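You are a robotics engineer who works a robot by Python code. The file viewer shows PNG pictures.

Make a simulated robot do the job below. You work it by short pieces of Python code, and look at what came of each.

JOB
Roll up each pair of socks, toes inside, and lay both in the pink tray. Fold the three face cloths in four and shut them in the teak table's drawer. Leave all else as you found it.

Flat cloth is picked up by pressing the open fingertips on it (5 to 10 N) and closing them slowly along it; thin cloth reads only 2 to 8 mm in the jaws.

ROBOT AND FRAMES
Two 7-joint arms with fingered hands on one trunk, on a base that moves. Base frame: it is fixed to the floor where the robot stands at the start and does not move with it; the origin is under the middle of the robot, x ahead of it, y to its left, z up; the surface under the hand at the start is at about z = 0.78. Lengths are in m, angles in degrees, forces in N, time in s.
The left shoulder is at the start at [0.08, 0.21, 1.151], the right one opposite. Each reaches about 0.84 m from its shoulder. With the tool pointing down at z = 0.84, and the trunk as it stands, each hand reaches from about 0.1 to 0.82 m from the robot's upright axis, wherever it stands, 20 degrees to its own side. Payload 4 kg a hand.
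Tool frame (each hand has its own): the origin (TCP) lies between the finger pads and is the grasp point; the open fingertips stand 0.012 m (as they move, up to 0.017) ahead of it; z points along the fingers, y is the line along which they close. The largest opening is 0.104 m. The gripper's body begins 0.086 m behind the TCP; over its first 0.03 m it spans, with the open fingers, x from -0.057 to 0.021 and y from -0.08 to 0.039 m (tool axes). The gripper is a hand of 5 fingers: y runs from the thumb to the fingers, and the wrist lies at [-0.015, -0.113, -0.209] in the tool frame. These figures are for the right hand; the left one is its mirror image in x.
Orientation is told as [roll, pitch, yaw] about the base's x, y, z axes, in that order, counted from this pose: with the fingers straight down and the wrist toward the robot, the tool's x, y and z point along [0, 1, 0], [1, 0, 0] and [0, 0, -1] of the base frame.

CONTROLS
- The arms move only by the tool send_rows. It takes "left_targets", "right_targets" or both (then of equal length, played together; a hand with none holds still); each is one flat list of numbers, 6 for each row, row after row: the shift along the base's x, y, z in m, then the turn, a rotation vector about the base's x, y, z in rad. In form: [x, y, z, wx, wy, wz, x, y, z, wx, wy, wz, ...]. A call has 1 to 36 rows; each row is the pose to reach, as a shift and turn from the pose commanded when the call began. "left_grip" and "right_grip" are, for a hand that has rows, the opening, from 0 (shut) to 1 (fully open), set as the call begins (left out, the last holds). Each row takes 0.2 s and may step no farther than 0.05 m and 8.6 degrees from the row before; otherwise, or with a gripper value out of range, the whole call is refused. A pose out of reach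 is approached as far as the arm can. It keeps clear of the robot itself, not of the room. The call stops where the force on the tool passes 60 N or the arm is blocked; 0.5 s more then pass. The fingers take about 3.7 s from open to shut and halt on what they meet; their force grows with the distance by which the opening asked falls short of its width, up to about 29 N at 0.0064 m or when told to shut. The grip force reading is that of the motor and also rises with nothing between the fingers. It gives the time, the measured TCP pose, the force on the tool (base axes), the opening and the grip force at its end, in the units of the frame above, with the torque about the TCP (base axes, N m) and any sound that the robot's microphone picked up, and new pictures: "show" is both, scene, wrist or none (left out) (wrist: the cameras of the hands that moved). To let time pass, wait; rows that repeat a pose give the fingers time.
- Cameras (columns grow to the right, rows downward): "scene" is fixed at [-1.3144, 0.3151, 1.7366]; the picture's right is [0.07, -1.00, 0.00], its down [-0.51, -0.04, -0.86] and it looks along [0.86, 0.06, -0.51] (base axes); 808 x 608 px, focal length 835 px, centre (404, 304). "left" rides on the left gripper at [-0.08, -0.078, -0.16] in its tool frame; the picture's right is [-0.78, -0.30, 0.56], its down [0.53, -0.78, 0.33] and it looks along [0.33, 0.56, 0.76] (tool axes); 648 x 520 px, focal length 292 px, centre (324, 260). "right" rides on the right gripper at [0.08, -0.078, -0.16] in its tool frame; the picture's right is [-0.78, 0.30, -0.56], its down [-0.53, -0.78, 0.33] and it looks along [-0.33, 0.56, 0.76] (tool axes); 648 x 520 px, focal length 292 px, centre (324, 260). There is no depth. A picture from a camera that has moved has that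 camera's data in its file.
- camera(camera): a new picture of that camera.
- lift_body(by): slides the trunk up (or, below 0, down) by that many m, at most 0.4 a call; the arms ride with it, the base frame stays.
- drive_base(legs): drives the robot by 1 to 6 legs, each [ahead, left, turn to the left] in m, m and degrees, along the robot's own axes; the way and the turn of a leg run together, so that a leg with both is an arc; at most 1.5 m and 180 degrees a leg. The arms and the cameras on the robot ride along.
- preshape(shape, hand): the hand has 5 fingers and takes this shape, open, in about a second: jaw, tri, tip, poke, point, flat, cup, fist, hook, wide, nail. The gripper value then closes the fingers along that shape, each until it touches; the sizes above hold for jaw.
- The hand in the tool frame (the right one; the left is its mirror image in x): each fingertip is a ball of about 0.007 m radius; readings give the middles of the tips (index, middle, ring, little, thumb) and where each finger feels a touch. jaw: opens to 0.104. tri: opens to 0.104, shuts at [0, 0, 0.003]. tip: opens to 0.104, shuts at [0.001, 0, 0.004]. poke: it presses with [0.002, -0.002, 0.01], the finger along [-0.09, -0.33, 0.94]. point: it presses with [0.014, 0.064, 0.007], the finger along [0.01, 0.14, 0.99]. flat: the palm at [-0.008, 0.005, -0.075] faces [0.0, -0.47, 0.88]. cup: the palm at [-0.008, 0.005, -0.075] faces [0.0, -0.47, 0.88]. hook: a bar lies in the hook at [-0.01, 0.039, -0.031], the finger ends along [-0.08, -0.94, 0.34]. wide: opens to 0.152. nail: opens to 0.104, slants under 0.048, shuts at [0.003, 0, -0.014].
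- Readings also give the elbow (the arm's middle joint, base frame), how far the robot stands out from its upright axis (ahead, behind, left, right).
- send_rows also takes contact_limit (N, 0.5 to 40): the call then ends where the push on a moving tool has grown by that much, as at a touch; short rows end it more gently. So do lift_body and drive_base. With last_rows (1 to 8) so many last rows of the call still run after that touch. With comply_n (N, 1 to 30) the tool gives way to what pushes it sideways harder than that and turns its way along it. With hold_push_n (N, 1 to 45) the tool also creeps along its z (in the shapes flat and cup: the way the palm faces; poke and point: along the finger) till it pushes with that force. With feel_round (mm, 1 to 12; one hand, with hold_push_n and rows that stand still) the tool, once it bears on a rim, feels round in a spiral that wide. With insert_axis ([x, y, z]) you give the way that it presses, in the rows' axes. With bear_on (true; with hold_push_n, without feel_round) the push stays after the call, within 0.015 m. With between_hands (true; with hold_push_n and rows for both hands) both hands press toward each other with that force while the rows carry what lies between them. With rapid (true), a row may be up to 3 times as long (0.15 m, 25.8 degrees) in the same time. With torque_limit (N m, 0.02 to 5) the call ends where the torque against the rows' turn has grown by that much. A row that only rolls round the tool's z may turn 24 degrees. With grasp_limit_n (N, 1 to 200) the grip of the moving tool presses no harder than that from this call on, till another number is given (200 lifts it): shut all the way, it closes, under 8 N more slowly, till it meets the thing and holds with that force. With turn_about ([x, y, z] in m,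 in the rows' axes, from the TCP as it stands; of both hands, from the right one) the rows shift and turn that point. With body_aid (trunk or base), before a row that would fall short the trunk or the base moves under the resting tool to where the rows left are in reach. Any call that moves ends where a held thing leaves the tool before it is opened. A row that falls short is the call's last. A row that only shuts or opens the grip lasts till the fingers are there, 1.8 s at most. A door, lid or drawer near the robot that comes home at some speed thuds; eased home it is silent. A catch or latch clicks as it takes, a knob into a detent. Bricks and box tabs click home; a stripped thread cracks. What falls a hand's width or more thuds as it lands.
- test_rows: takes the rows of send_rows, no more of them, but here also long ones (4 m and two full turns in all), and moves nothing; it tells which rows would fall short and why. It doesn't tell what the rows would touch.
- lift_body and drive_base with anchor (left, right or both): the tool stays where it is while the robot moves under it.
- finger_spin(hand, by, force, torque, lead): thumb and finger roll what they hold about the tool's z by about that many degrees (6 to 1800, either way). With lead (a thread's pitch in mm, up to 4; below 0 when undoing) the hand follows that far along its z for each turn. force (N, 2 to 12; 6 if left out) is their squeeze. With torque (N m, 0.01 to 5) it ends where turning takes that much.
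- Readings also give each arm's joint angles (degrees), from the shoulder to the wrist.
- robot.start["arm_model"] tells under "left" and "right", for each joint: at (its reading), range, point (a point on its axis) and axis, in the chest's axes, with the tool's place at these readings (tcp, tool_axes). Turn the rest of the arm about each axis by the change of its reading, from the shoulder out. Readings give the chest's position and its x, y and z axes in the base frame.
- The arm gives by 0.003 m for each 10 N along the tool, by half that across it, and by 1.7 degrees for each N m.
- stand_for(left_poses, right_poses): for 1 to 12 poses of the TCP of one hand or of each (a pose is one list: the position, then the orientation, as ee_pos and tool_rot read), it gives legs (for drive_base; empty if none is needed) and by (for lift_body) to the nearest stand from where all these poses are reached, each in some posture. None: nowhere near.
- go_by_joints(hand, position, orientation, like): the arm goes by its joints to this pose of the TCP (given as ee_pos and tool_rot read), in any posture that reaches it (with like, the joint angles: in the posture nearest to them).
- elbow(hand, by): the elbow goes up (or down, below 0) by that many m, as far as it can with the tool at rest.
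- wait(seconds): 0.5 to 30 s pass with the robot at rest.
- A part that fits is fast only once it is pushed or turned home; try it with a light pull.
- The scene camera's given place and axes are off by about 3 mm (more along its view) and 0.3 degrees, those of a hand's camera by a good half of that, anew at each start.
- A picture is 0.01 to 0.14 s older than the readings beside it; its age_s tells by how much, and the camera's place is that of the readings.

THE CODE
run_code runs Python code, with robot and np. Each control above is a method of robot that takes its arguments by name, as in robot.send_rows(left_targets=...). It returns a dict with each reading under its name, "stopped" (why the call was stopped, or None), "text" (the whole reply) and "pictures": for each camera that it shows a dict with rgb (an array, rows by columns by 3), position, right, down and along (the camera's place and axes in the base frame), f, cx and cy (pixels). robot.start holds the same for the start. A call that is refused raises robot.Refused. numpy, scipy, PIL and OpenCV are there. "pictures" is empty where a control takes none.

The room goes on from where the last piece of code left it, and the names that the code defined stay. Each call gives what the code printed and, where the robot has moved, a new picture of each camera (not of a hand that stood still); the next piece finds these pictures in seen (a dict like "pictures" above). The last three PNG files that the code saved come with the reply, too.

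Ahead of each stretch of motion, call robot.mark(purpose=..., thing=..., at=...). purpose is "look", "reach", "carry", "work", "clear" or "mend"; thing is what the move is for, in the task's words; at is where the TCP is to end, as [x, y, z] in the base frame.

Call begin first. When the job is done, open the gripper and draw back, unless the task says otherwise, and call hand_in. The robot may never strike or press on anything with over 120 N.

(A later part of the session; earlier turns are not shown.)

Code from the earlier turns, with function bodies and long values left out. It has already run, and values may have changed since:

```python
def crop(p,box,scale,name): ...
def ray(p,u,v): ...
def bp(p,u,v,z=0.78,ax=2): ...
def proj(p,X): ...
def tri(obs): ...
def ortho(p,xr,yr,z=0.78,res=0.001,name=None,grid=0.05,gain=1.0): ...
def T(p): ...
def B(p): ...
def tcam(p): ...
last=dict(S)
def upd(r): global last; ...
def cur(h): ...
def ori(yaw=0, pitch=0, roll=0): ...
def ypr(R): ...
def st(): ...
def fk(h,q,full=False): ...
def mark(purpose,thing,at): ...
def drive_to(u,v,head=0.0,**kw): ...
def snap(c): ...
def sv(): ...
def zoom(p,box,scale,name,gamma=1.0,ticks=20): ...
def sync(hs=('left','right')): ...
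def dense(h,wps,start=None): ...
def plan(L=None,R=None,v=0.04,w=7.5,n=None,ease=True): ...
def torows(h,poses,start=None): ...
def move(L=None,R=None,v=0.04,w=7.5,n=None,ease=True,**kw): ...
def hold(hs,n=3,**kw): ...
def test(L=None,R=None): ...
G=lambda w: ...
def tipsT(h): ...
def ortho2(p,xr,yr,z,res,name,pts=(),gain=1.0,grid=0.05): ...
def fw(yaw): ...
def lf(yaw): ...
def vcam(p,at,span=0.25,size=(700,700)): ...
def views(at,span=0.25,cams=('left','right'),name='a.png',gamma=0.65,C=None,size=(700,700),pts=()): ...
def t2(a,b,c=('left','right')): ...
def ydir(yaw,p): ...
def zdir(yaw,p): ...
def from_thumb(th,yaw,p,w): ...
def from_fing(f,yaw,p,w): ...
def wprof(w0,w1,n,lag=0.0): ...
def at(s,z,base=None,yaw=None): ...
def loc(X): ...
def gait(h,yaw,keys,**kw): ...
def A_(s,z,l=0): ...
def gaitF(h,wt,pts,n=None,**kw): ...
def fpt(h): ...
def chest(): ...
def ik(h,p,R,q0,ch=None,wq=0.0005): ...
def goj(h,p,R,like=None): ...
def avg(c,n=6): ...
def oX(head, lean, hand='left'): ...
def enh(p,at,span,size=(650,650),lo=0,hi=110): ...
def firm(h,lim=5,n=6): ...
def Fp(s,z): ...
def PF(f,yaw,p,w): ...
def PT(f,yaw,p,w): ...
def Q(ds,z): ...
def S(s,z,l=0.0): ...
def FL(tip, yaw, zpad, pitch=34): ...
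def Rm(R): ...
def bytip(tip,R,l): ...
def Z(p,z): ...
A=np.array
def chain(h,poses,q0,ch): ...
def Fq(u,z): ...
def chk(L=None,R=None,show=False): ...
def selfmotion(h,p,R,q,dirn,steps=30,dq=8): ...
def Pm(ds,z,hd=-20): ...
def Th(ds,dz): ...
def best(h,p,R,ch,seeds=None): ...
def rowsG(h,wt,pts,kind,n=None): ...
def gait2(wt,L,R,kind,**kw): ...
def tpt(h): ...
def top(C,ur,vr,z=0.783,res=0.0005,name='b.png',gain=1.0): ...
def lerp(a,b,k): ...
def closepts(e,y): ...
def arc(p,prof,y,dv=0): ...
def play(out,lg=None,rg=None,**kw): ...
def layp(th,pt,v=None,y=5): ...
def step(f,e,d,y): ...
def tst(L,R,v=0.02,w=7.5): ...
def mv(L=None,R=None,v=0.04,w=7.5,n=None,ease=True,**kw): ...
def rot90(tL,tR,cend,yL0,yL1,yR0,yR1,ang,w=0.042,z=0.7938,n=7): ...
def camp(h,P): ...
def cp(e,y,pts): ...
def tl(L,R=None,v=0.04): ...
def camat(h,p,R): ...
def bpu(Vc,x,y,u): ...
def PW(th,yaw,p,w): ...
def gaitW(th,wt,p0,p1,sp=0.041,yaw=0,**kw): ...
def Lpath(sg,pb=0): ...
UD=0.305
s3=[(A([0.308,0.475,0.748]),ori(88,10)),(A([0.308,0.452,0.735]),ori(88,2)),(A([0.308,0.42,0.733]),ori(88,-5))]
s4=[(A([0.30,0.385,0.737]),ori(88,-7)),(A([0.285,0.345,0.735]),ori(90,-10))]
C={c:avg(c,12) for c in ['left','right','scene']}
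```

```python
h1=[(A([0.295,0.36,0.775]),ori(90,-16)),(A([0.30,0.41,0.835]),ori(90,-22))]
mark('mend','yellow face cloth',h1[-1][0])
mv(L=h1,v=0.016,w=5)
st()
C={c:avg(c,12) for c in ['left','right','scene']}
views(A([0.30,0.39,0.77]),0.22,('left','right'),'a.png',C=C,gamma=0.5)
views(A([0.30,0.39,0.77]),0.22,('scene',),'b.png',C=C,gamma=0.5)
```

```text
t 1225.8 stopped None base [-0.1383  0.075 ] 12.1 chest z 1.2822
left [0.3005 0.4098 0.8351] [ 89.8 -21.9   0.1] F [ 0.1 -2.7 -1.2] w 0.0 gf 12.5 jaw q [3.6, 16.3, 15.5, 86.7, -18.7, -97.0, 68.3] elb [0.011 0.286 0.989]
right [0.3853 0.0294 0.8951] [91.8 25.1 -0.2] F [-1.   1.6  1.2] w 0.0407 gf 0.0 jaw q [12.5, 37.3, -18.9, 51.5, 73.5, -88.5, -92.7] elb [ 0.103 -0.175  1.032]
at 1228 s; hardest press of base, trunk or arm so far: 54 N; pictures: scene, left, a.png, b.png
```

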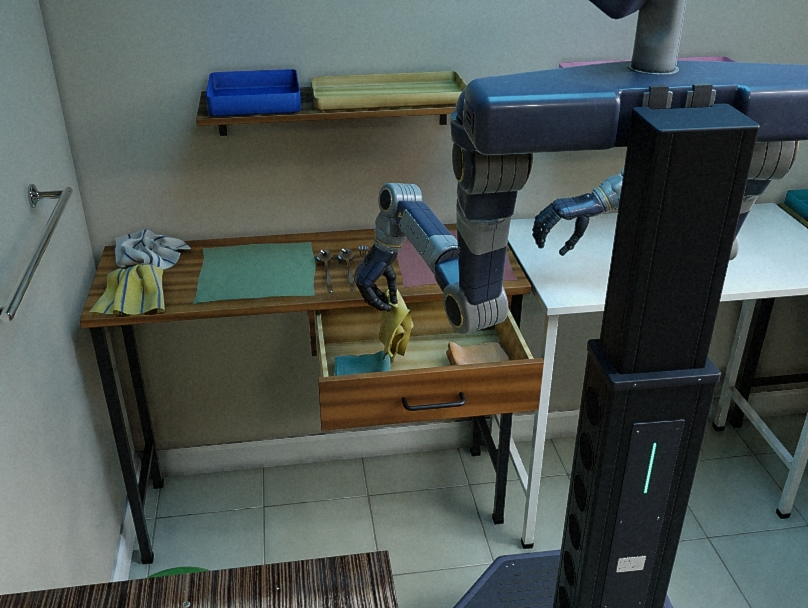

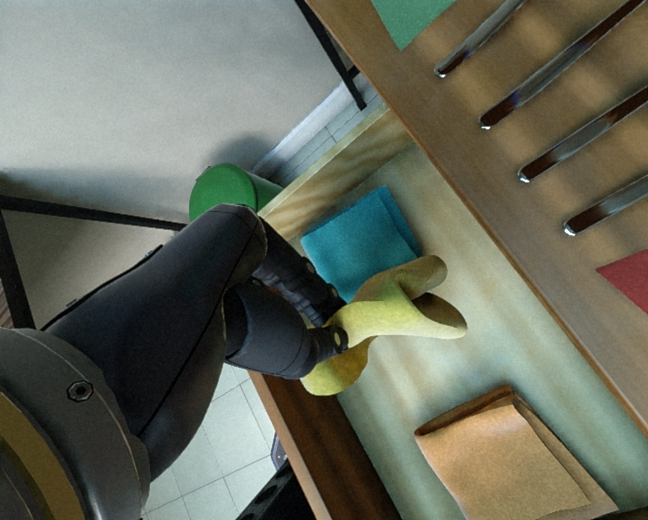

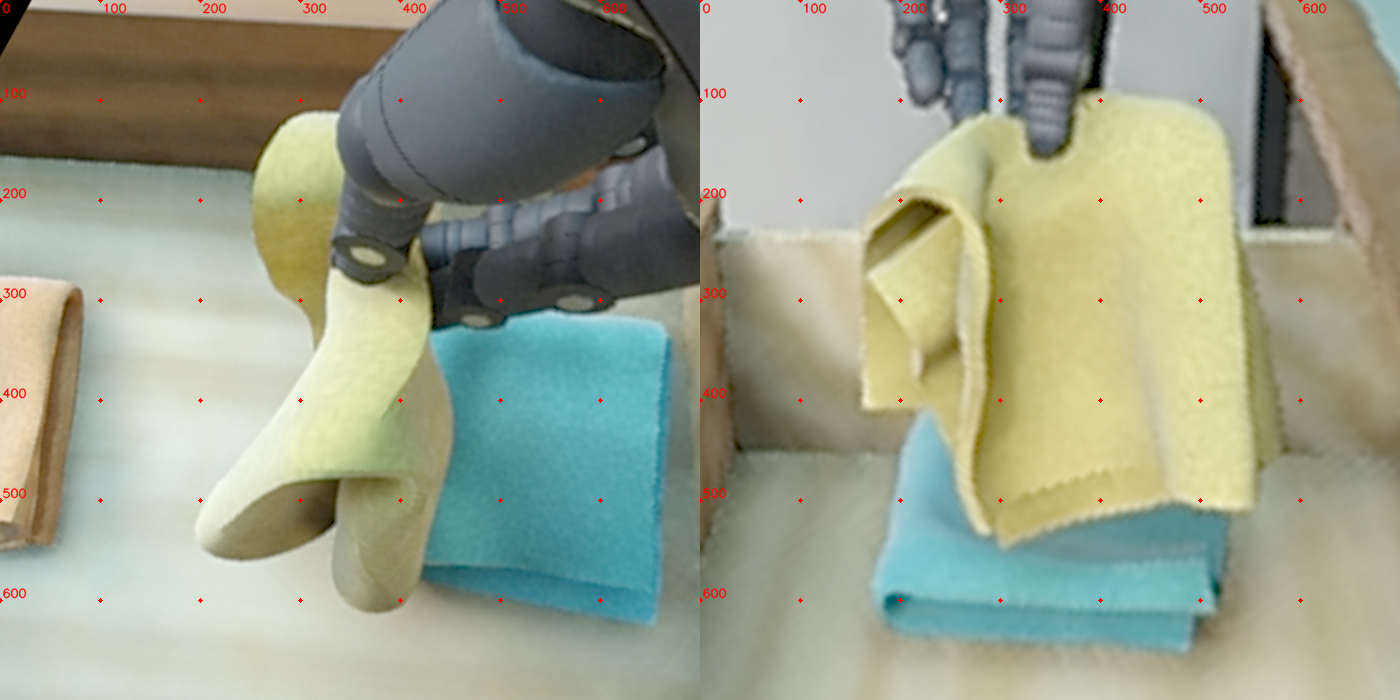

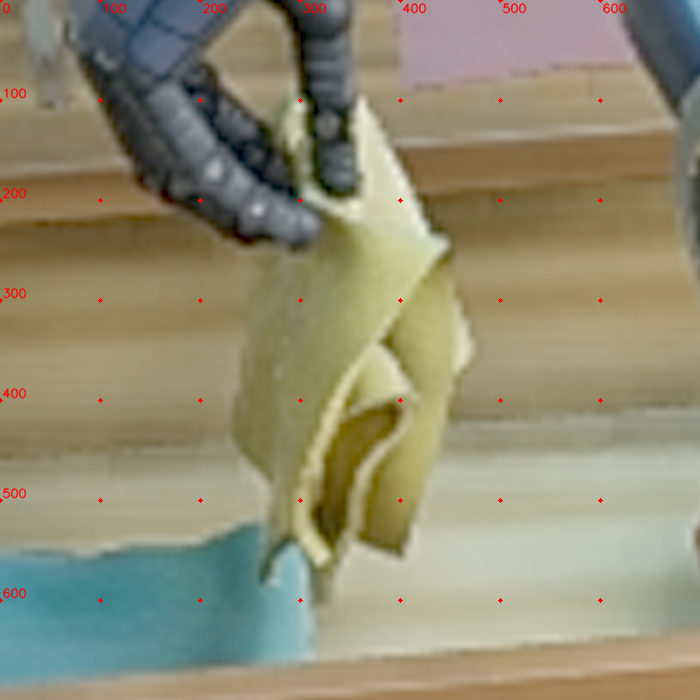

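```python
UD=0.300
a1=[(A([UD,0.32,0.838]),ori(90,-14)),(A([UD,0.235,0.832]),ori(90,-6)),(A([UD,0.213,0.81]),ori(90,-5)),(A([UD,0.225,0.788]),ori(90,-5)),(A([UD,0.265,0.765]),ori(90,-5)),(A([UD,0.305,0.728]),ori(90,-3))]
a2=[(A([UD,0.326,0.695]),ori(90,3)),(A([UD,0.333,0.671]),ori(90,8))]
rel=[(A([UD,0.348,0.674]),ori(90,14)),(A([UD,0.345,0.72]),ori(90,10))]
rot=[(A([UD,0.345,0.75]),ori(45,5)),(A([UD,0.345,0.76]),ori(0,5)),(A([UD,0.345,0.75]),ori(-45,8)),(A([UD,0.345,0.72]),ori(-90,12)),(A([UD,0.335,0.66]),ori(-90,14))]
tl(a1+a2+rel,None,0.02);tl(a1+a2+rel+rot,None,0.04)
q=A(last['left_joint angles'])
for p,R in a1+a2+rel+rot:
    q,e,a,pts=ik('left',p,R,q,wq=0.001);print('  ',p,ypr(R).round()[:2],q.round(),round(e,3),round(a,1),'elb',pts[3].round(2),'wr',pts[5].round(2))
```

```text
29 every row is in reach
left fingertips at the last pose, as now bent (base frame): [[0.224, 0.405, 0.717], [0.207, 0.404, 0.715], [0.192, 0.395, 0.72], [0.178, 0.392, 0.732], [0.218, 0.387, 0.714]]
45 left hand would fall short: row 35, 36 (row 35: joint 4 at its end (1 is at the shoulder); short by 0.017 m and 1.0 degrees; the last pose is in reach with the trunk moved by -0.1 m; with body_aid the robot looks for a place from which the rows are in reach)
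left fingertips at the last pose, as now bent (base frame): [[0.217, 0.387, 0.657], [0.233, 0.389, 0.655], [0.249, 0.397, 0.66], [0.262, 0.401, 0.672], [0.222, 0.405, 0.653]]
   [0.3   0.32  0.838] [ 90. -14.] [ -10.   14.    7.   89.  -25. -102.   88.] 0.0 0.0 elb [-0.    0.28  0.99] wr [0.28 0.26 1.07]
   [0.3   0.235 0.832] [90. -6.] [ -23.   18.    0.   80.  -30. -108.  106.] 0.0 0.0 elb [0.01 0.26 0.99] wr [0.28 0.14 1.05]
   [0.3   0.213 0.81 ] [90. -5.] [ -26.   19.   -1.   74.  -29. -106.  112.] 0.0 0.0 elb [0.02 0.25 0.99] wr [0.28 0.12 1.03]
   [0.3   0.225 0.788] [90. -5.] [ -24.   18.   -0.   71.  -29. -102.  112.] 0.0 0.0 elb [0.01 0.26 0.99] wr [0.28 0.13 1.01]
   [0.3   0.265 0.765] [90. -5.] [-20.  15.   2.  71. -31. -96. 108.] 0.0 0.0 elb [0.   0.27 0.99] wr [0.28 0.17 0.98]
   [0.3   0.305 0.728] [90. -3.] [-16.  14.   3.  64. -34. -87. 108.] 0.0 0.0 elb [-0.    0.27  0.99] wr [0.28 0.2  0.94]
   [0.3   0.326 0.695] [90.  3.] [-15.  16.   2.  53. -39. -82. 114.] 0.0 0.0 elb [0.01 0.27 0.99] wr [0.28 0.2  0.9 ]
   [0.3   0.333 0.671] [90.  8.] [-15.  19.   0.  41. -44. -80. 122.] 0.0 0.0 elb [0.02 0.27 0.99] wr [0.28 0.19 0.86]
   [0.3   0.348 0.674] [90. 14.] [-15.  21.  -1.  36. -48. -81. 126.] 0.0 0.0 elb [0.03 0.26 1.  ] wr [0.28 0.19 0.85]
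   [0.3   0.345 0.72 ] [90. 10.] [-14.  16.  -0.  55. -45. -87. 114.] 0.0 0.0 elb [0.01 0.27 0.99] wr [0.29 0.2  0.91]
   [0.3   0.345 0.75 ] [45.  5.] [-13.  -5.   7.  84. -38. -57.  67.] 0.0 0.0 elb [-0.1   0.3   0.99] wr [0.2  0.26 0.95]
   [0.3   0.345 0.76 ] [0. 5.] [-22. -11.  33.  89.  17. -39. -17.] 0.0 0.1 elb [-0.13  0.31  0.99] wr [0.17 0.36 0.96]
   [0.3   0.345 0.75 ] [-45.   8.] [-87. -28.  86.  72.  75. -51. -75.] 0.001 0.1 elb [-0.08  0.43  1.02] wr [0.21 0.45 0.94]
   [0.3   0.345 0.72 ] [-90.  12.] [-107.  -39.   90.   54.   95.  -72. -116.] 0.04 5.8 elb [-0.02  0.47  1.05] wr [0.26 0.49 0.92]
   [0.3   0.335 0.66 ] [-90.  14.] [-107.  -33.   90.   48.   95.  -67. -124.] 0.06 8.4 elb [-0.02  0.45  1.03] wr [0.23 0.48 0.88]
at 1228 s; hardest press of base, trunk or arm so far: 54 N; pictures: scene
```

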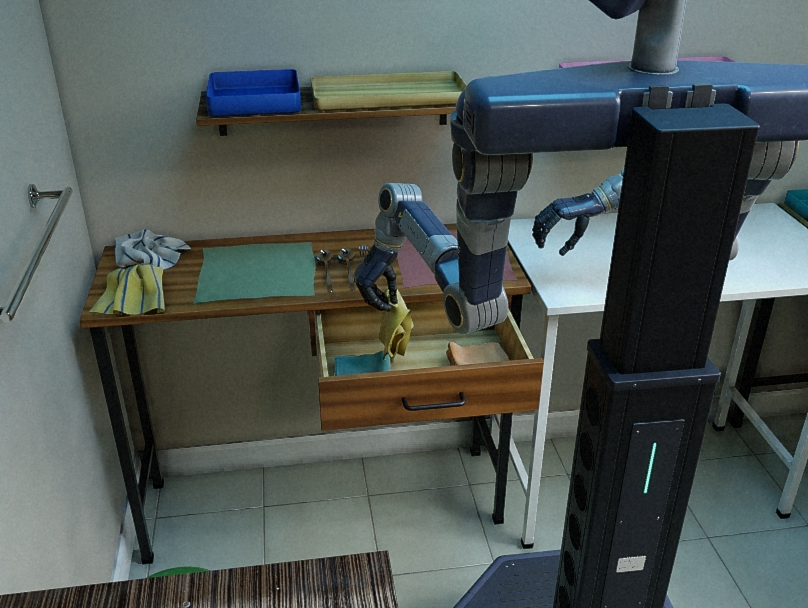

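```python
mark('mend','yellow face cloth',a2[-1][0])
mv(L=a1,v=0.014,w=5)
st()
C={c:avg(c,10) for c in ['left','right','scene']}
views(A([0.30,0.28,0.69]),0.24,('left','right'),'a.png',C=C,gamma=0.55)
views(A([0.30,0.29,0.70]),0.24,('scene',),'b.png',C=C,gamma=0.55)
```

```text
t 1234.0 stopped None base [-0.1383  0.075 ] 12.1 chest z 1.2822
left [0.3005 0.3042 0.7276] [89.8 -2.9  0.2] F [ 0.8 -1.9 -1.1] w 0.0 gf 11.8 jaw q [-15.8, 13.8, 2.5, 64.2, -33.6, -87.6, 108.0] elb [-0.005  0.274  0.986]
right [0.3853 0.0291 0.8951] [91.8 25.2 -0.3] F [-1.   1.6  1.2] w 0.0407 gf 0.1 jaw q [12.5, 37.3, -18.9, 51.5, 73.5, -88.5, -92.7] elb [ 0.103 -0.175  1.032]
at 1234 s; hardest press of base, trunk or arm so far: 54 N; pictures: scene, left, a.png, b.png
```

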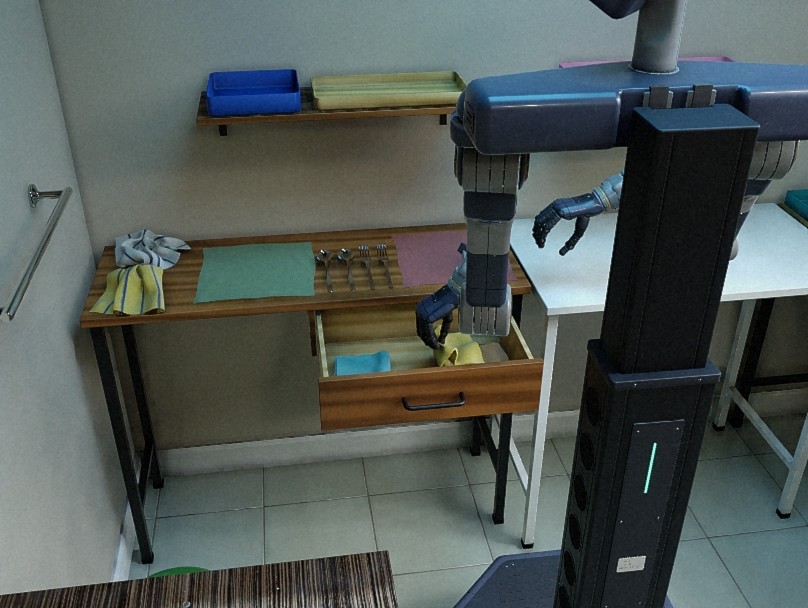

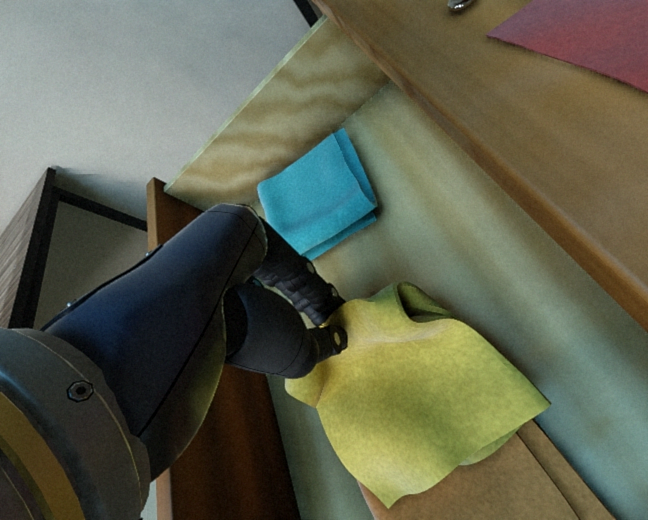

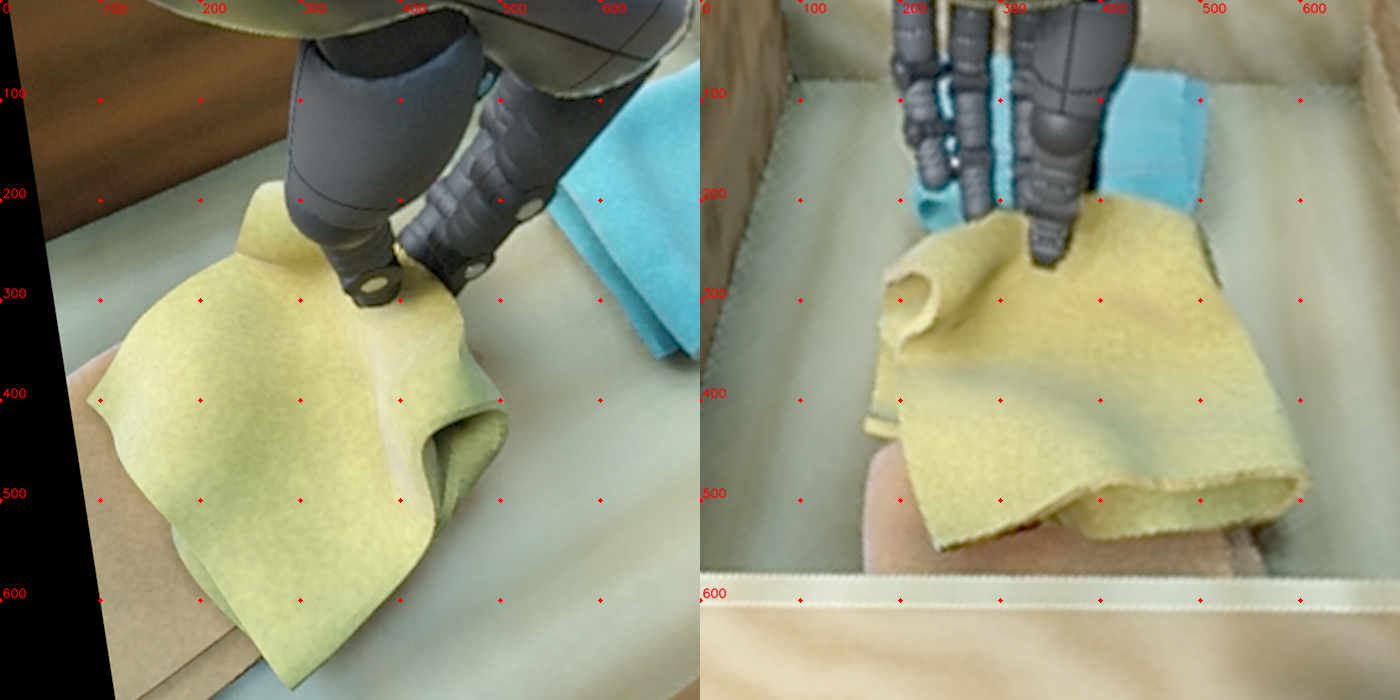

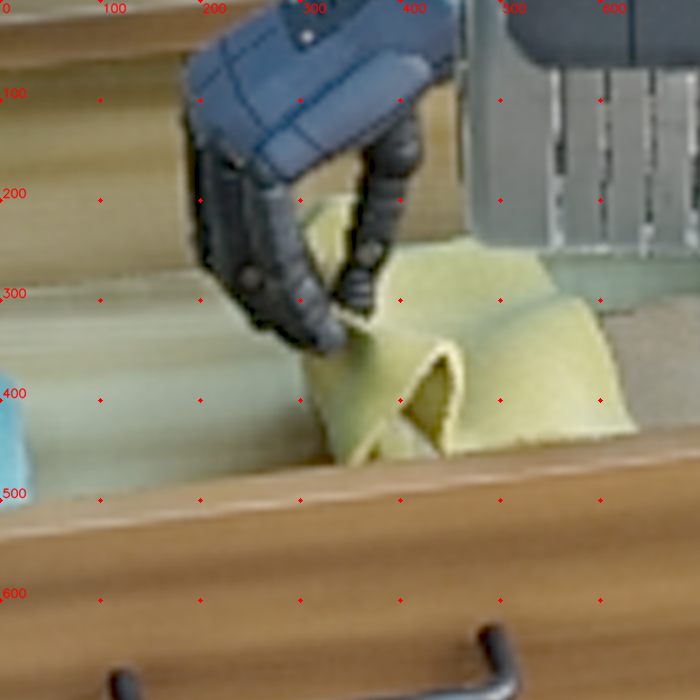

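```python
a2=[(A([UD,0.325,0.708]),ori(90,2)),(A([UD,0.338,0.686]),ori(90,6)),(A([UD,0.341,0.671]),ori(90,8))]
th=A([UD,0.332,0.6635])
assert tst(a2+[PT(th,90,10,0.015),PT(th,90,15,0.034)],None,0.01)
mv(L=a2,v=0.010,w=5)
gait('left',90,[(0.034,[(Z(th,0.664),10),(th,13),(th,15)])],grasp_limit_n=200)
st()
C={c:avg(c,10) for c in ['left','right','scene']}
views(A([0.30,0.30,0.665]),0.22,('left','right'),'a.png',C=C,gamma=0.55)
views(A([0.32,0.30,0.68]),0.24,('scene',),'b.png',C=C,gamma=0.55)
```

```text
12 every row is in reach
t 1238.4 stopped None base [-0.1384  0.0749] 12.1 chest z 1.2822
left [0.301  0.3534 0.6738] [90.1 14.8  0.1] F [ 0.5 -3.4  1. ] w 0.034 gf 0.0 jaw q [-15.0, 21.7, -1.3, 35.0, -49.2, -81.2, 125.9] elb [0.033 0.264 0.996]
right [0.3852 0.0289 0.8952] [91.8 25.2 -0.3] F [-1.   1.6  1.3] w 0.0407 gf 0.0 jaw q [12.5, 37.3, -18.9, 51.4, 73.5, -88.5, -92.7] elb [ 0.103 -0.175  1.032]
at 1239 s; hardest press of base, trunk or arm so far: 54 N; pictures: scene, left, a.png, b.png
```

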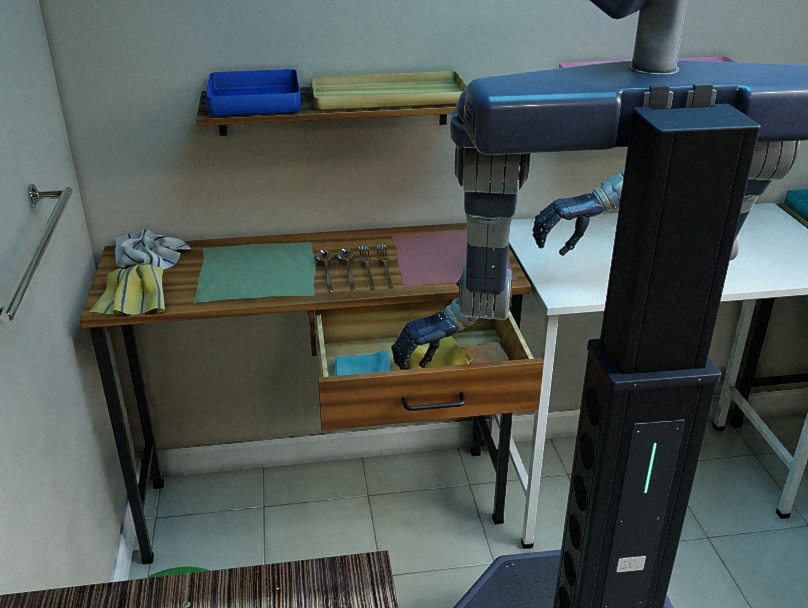

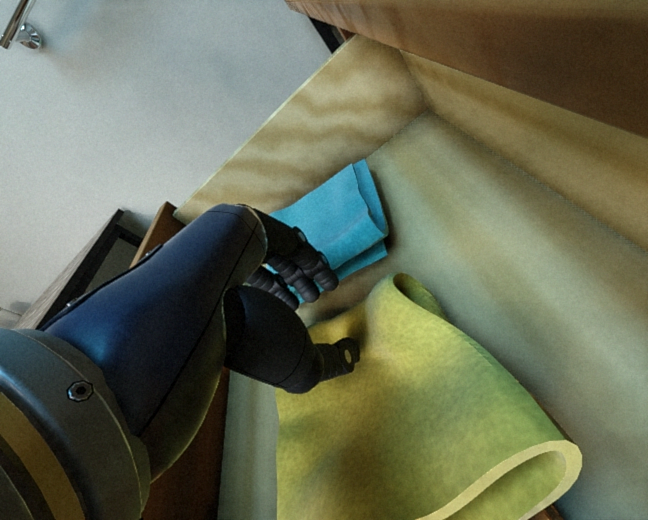

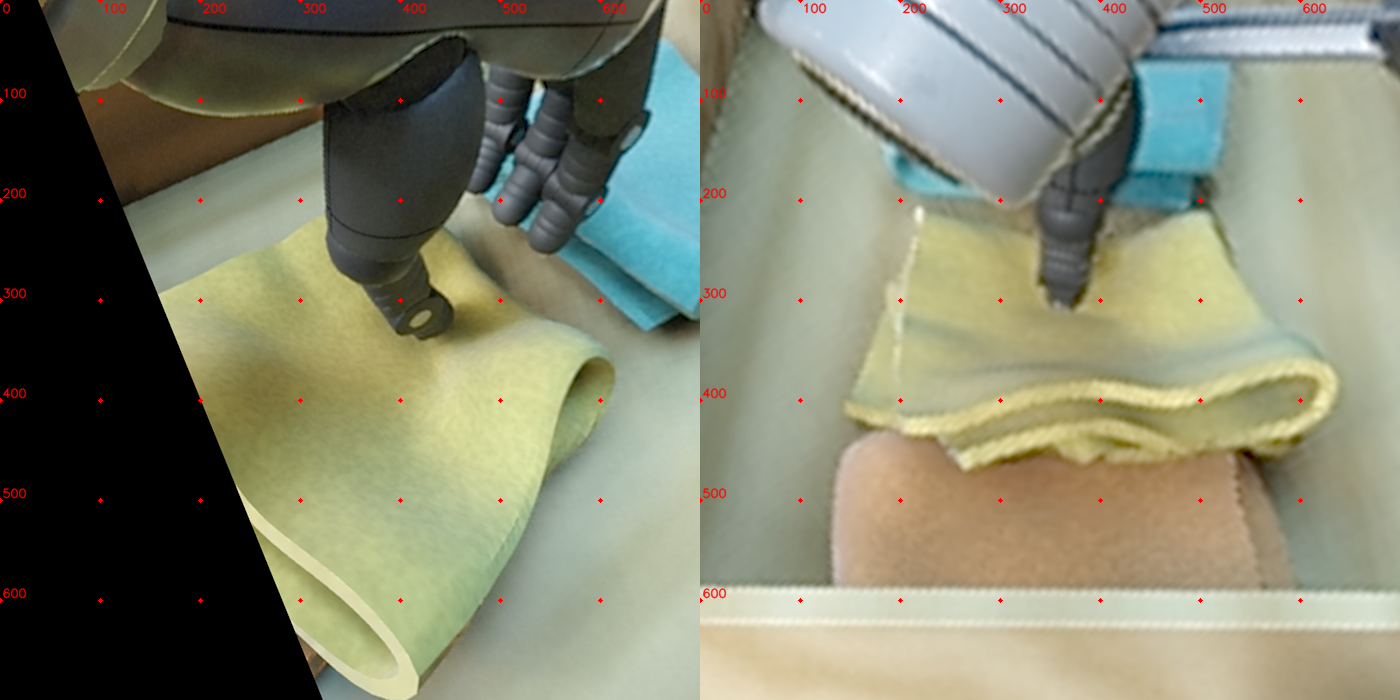

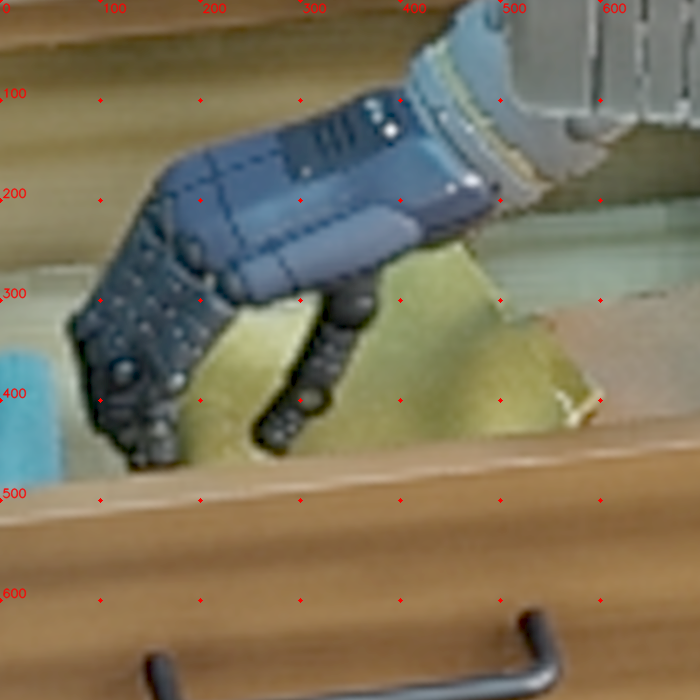

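```python
r1=[(A([UD,0.350,0.70]),ori(90,12)),(A([0.295,0.345,0.755]),ori(70,6)),(A([0.29,0.345,0.79]),ori(30,3)),(A([0.29,0.345,0.80]),ori(-10,3))]
mark('reach','yellow face cloth',[UD,0.345,0.66])
mv(L=r1,v=0.02,w=7,lg=G(0.05))
upd(robot.lift_body(by=-0.05));sync()
st()
r2=[(A([0.295,0.345,0.74]),ori(-50,8)),(A([UD,0.345,0.72]),ori(-90,12))]
tl(r2+[(A([UD,0.345,0.66]),ori(-90,14)),(A([UD,0.32,0.665]),ori(-90,17))],None,0.02)
C={c:avg(c,10) for c in ['left','right','scene']}
views(A([0.30,0.30,0.665]),0.22,('left','right'),'a.png',C=C,gamma=0.55)
top({c:C[c] for c in ['left','right']},(0.2,0.42),(0.18,0.44),z=0.66,res=0.0004,name='c.png')
```

```text
t 1244.3 stopped None base [-0.1383  0.075 ] 12.1 chest z 1.232
left [0.2901 0.3448 0.7503] [-9.9  3.1  0.2] F [ 0.4 -1.2 -0.4] w 0.0506 gf 0.1 jaw q [-11.8, -8.8, 29.8, 96.8, 25.6, -54.1, -34.4] elb [-0.119  0.292  0.938]
right [0.3852 0.0296 0.8457] [91.9 25.1 -0.1] F [-2.7  2.5  0.9] w 0.0407 gf 0.0 jaw q [12.6, 37.6, -19.4, 51.2, 73.9, -88.5, -92.5] elb [ 0.104 -0.176  0.983]
19 every row is in reach
left fingertips at the last pose, as now bent (base frame): [[0.225, 0.345, 0.67], [0.242, 0.348, 0.67], [0.258, 0.353, 0.674], [0.272, 0.358, 0.686], [0.218, 0.407, 0.652]]
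at 1244 s; hardest press of base, trunk or arm so far: 54 N; pictures: scene, right, left, a.png, c.png
```

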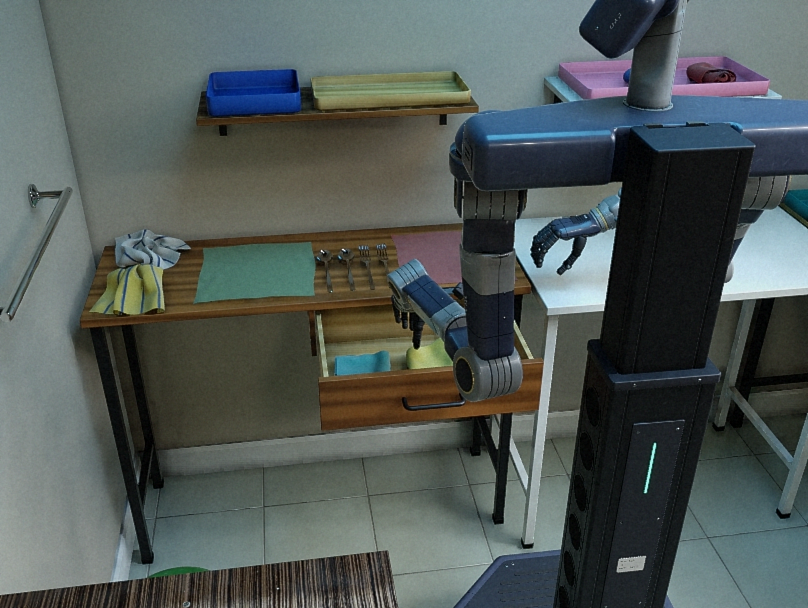

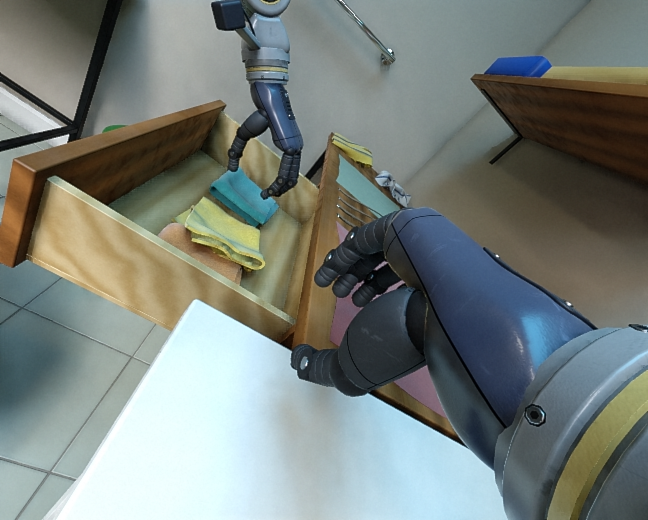

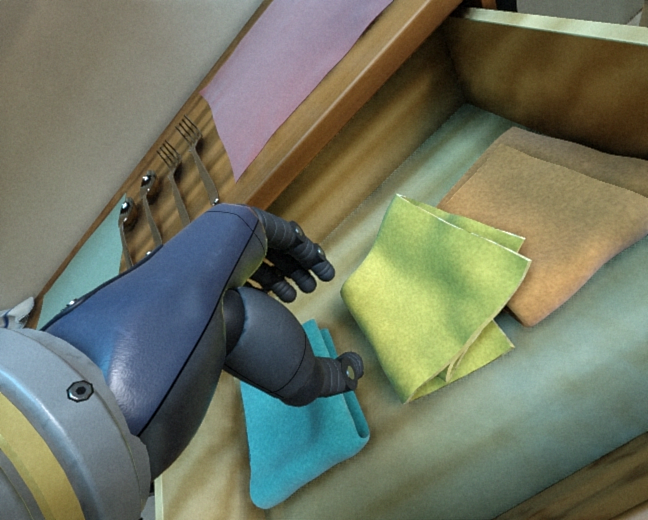

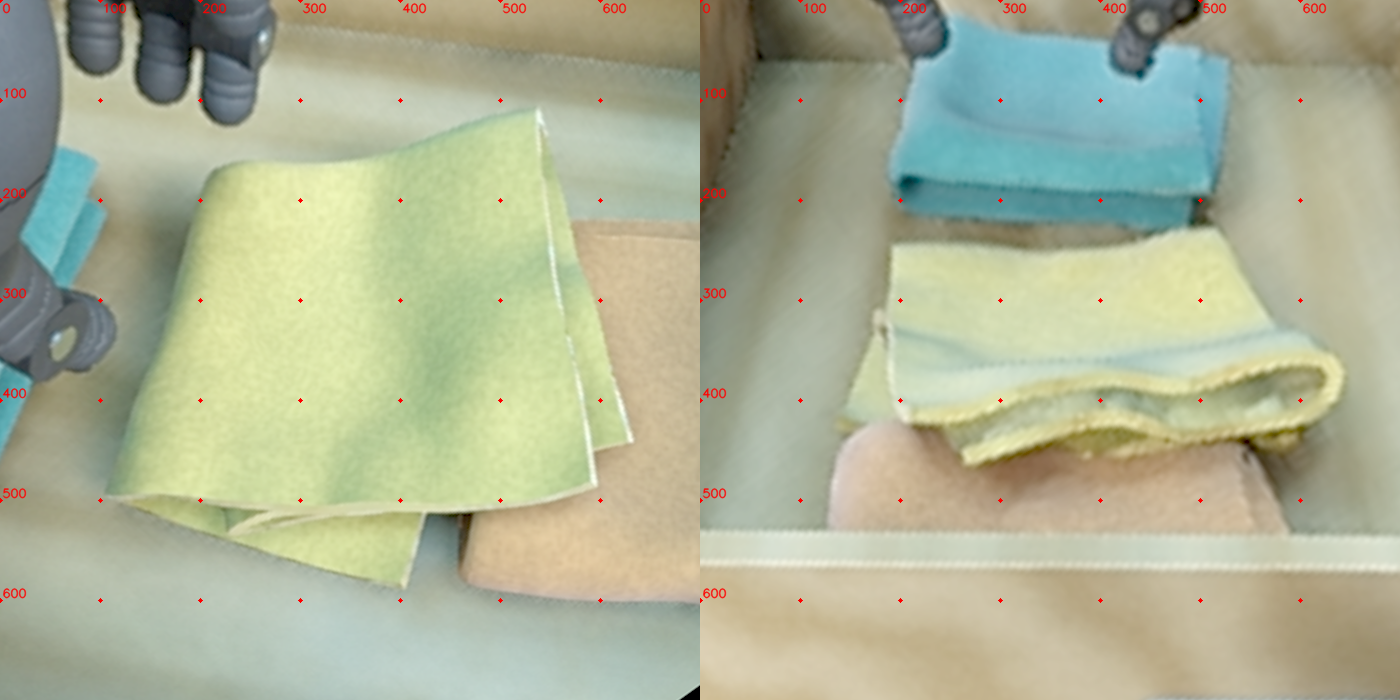

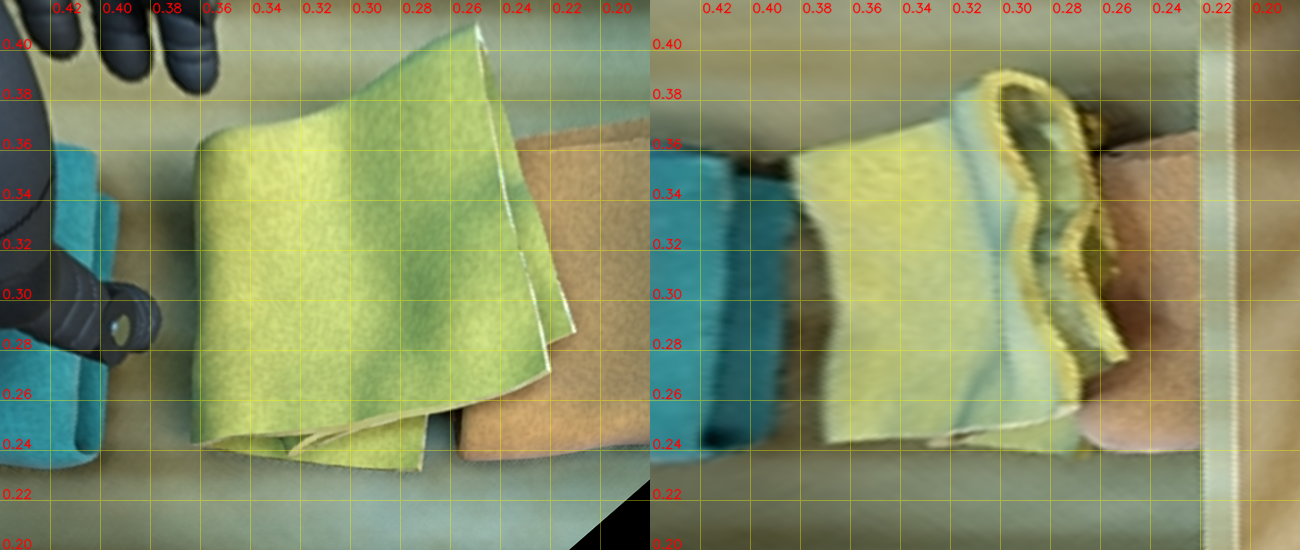

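```python
y=90;w=0.043;th=A([0.303,0.316,0.6625])
app=[(A([0.295,0.345,0.745]),ori(30,0)),(A([0.30,0.345,0.72]),ori(70,-4)),PT(Z(th,0.685),y,-9,w),PT(th,y,-12,w)]
lift=[(A([0.303,0.32,0.70]),ori(y,-12)),(A([0.30,0.295,0.77]),ori(y,-8)),(A([0.29,0.27,0.85]),ori(70,-5)),(A([0.27,0.20,0.91]),ori(35,-3)),(A([0.26,0.08,0.92]),ori(5,-3)),(A([0.255,-0.05,0.88]),ori(-10,-5)),(A([0.27,-0.06,0.83]),ori(-5,-10)),(A([0.33,-0.06,0.818]),ori(-5,-10)),(A([0.385,-0.06,0.807]),ori(-5,8))]
tl(app+lift,None,0.04)
mark('mend','yellow face cloth',app[-1][0])
mv(L=app,v=0.014,w=7,lg=G(w))
st();print(tipsT('left'))
C={c:avg(c,8) for c in ['left','right','scene']}
views(A([0.30,0.32,0.665]),0.2,('left','right'),'a.png',C=C,gamma=0.55)
```

```text
44 every row is in reach
left fingertips at the last pose, as now bent (base frame): [[0.422, 0.022, 0.807], [0.42, 0.039, 0.807], [0.417, 0.056, 0.811], [0.416, 0.07, 0.823], [0.357, 0.02, 0.799]]
  > left_touch: [[-0.01, 0.0301, 0.0123], -, -, -, -] | hardest press of base, trunk or arm so far: 54 N | stops so far: 1
t 1248.9 stopped None base [-0.1383  0.075 ] 12.1 chest z 1.232
left [0.3031 0.3449 0.6606] [ 90.  -12.   -0.1] F [-0.2 -1.4  3.3] w 0.0439 gf 0.1 jaw q [-10.3, 12.5, 11.6, 65.3, -28.1, -78.5, 95.4] elb [-0.011  0.276  0.935]
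right [0.385  0.0294 0.8451] [91.8 25.2 -0.1] F [-2.7  2.5  1. ] w 0.0407 gf 0.1 jaw q [12.6, 37.5, -19.4, 51.2, 73.9, -88.4, -92.6] elb [ 0.104 -0.176  0.983]
[[0.3088 0.3709 0.6508]
 [0.2918 0.371  0.6509]
 [0.275  0.3726 0.6545]
 [0.2606 0.3786 0.6649]
 [0.3037 0.3153 0.6652]]
at 1249 s; hardest press of base, trunk or arm so far: 54 N; pictures: scene, left, a.png
```

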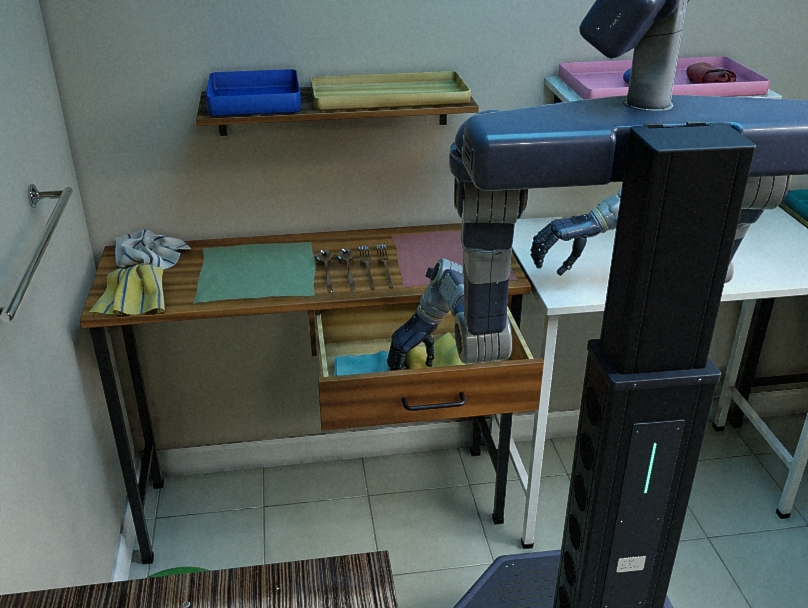

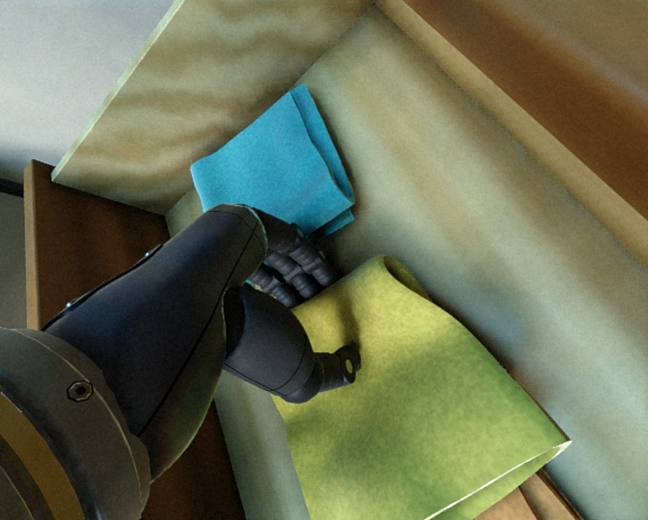

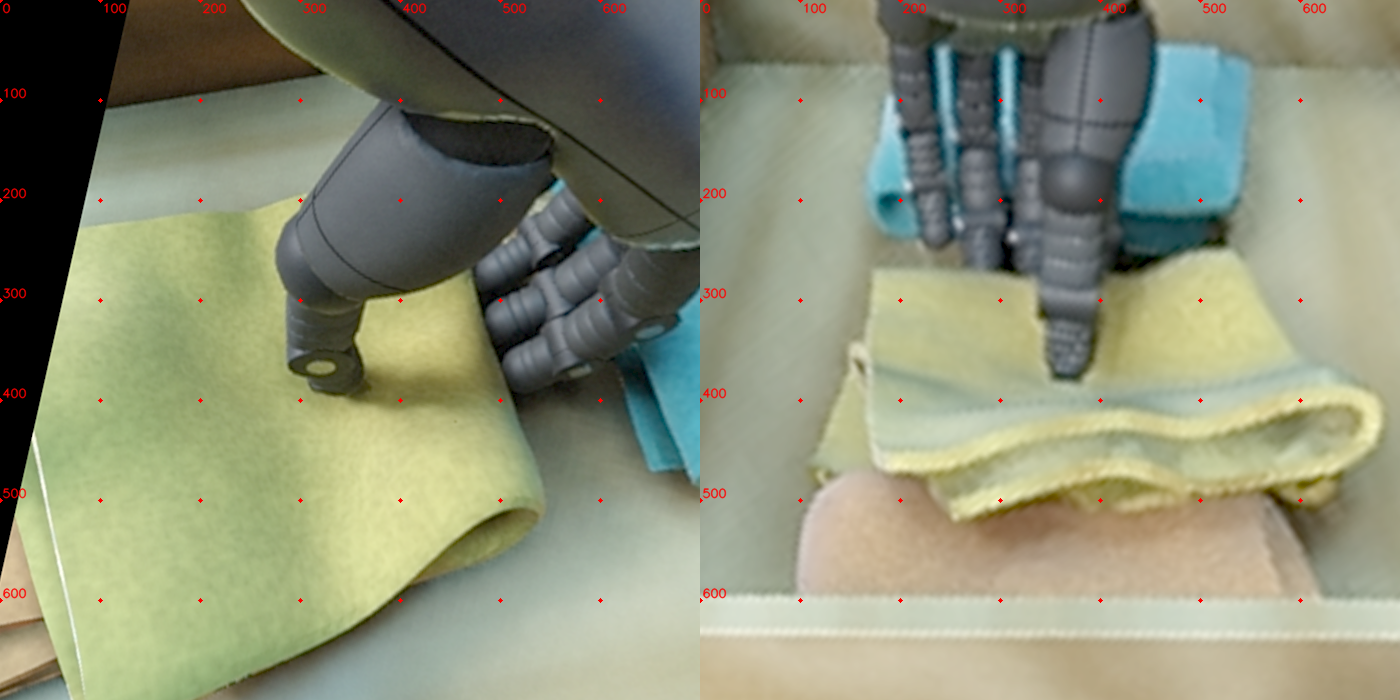

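```python
gait('left',y,[(0.0,[(th,-14.5),(th,-17),(th,-17),(Z(th,0.663),-14)])],grasp_limit_n=12)
firm('left',10,5)
C0={c:avg(c,4) for c in ['left','right']}
views(A([0.30,0.32,0.665]),0.2,('left','right'),'c.png',C=C0,gamma=0.55)
assert last['left_grasp_force']>8
L1=[(A([0.303,0.318,0.70]),ori(y,-12)),(A([0.30,0.29,0.77]),ori(y,-8)),(A([0.29,0.265,0.85]),ori(70,-3)),(A([0.28,0.22,0.90]),ori(35,0))]
R1=[(A([0.39,0.015,0.85]),ori(91,25)),(A([0.40,-0.03,0.86]),ori(88,23)),(A([0.42,-0.12,0.87]),ori(84,20)),(A([0.43,-0.22,0.87]),ori(80,18))]
mark('carry','yellow face cloth',[0.385,-0.06,0.807])
mv(L=L1,R=R1,v=0.022,w=6)
st()
C={c:avg(c,8) for c in ['left','right','scene']}
views(A([0.28,0.22,0.84]),0.24,('left','right'),'a.png',C=C,gamma=0.55)
views(A([0.31,0.33,0.67]),0.45,('scene',),'b.png',C=C,gamma=0.55)
```

```text
left grip 12.4 0.0 [[-0.0077, 0.005, 0.0045], [0.0105, 0.0024, 0.0066], [0.0283, 0.0018, 0.0003], [0.0408, 0.0022, -0.012], [-0.0011, -0.015, 0.0048]]
t 1256.9 stopped None base [-0.1383  0.075 ] 12.1 chest z 1.232
left [0.2804 0.22   0.9   ] [34.7  0.1 -0.1] F [ 1.7 -2.2 -0.4] w 0.0 gf 12.8 jaw q [-22.4, 7.2, -4.9, 115.3, -32.4, -101.0, 50.1] elb [-0.038  0.283  0.932]
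right [ 0.4298 -0.221   0.8686] [80.3 18.1  0.3] F [-0.8  4.8  1.1] w 0.0407 gf 0.1 jaw q [32.3, 57.3, -15.9, 26.1, 66.2, -98.9, -105.4] elb [ 0.142 -0.267  1.054]
at 1257 s; hardest press of base, trunk or arm so far: 54 N; pictures: scene, right, left, c.png, a.png, b.png
```

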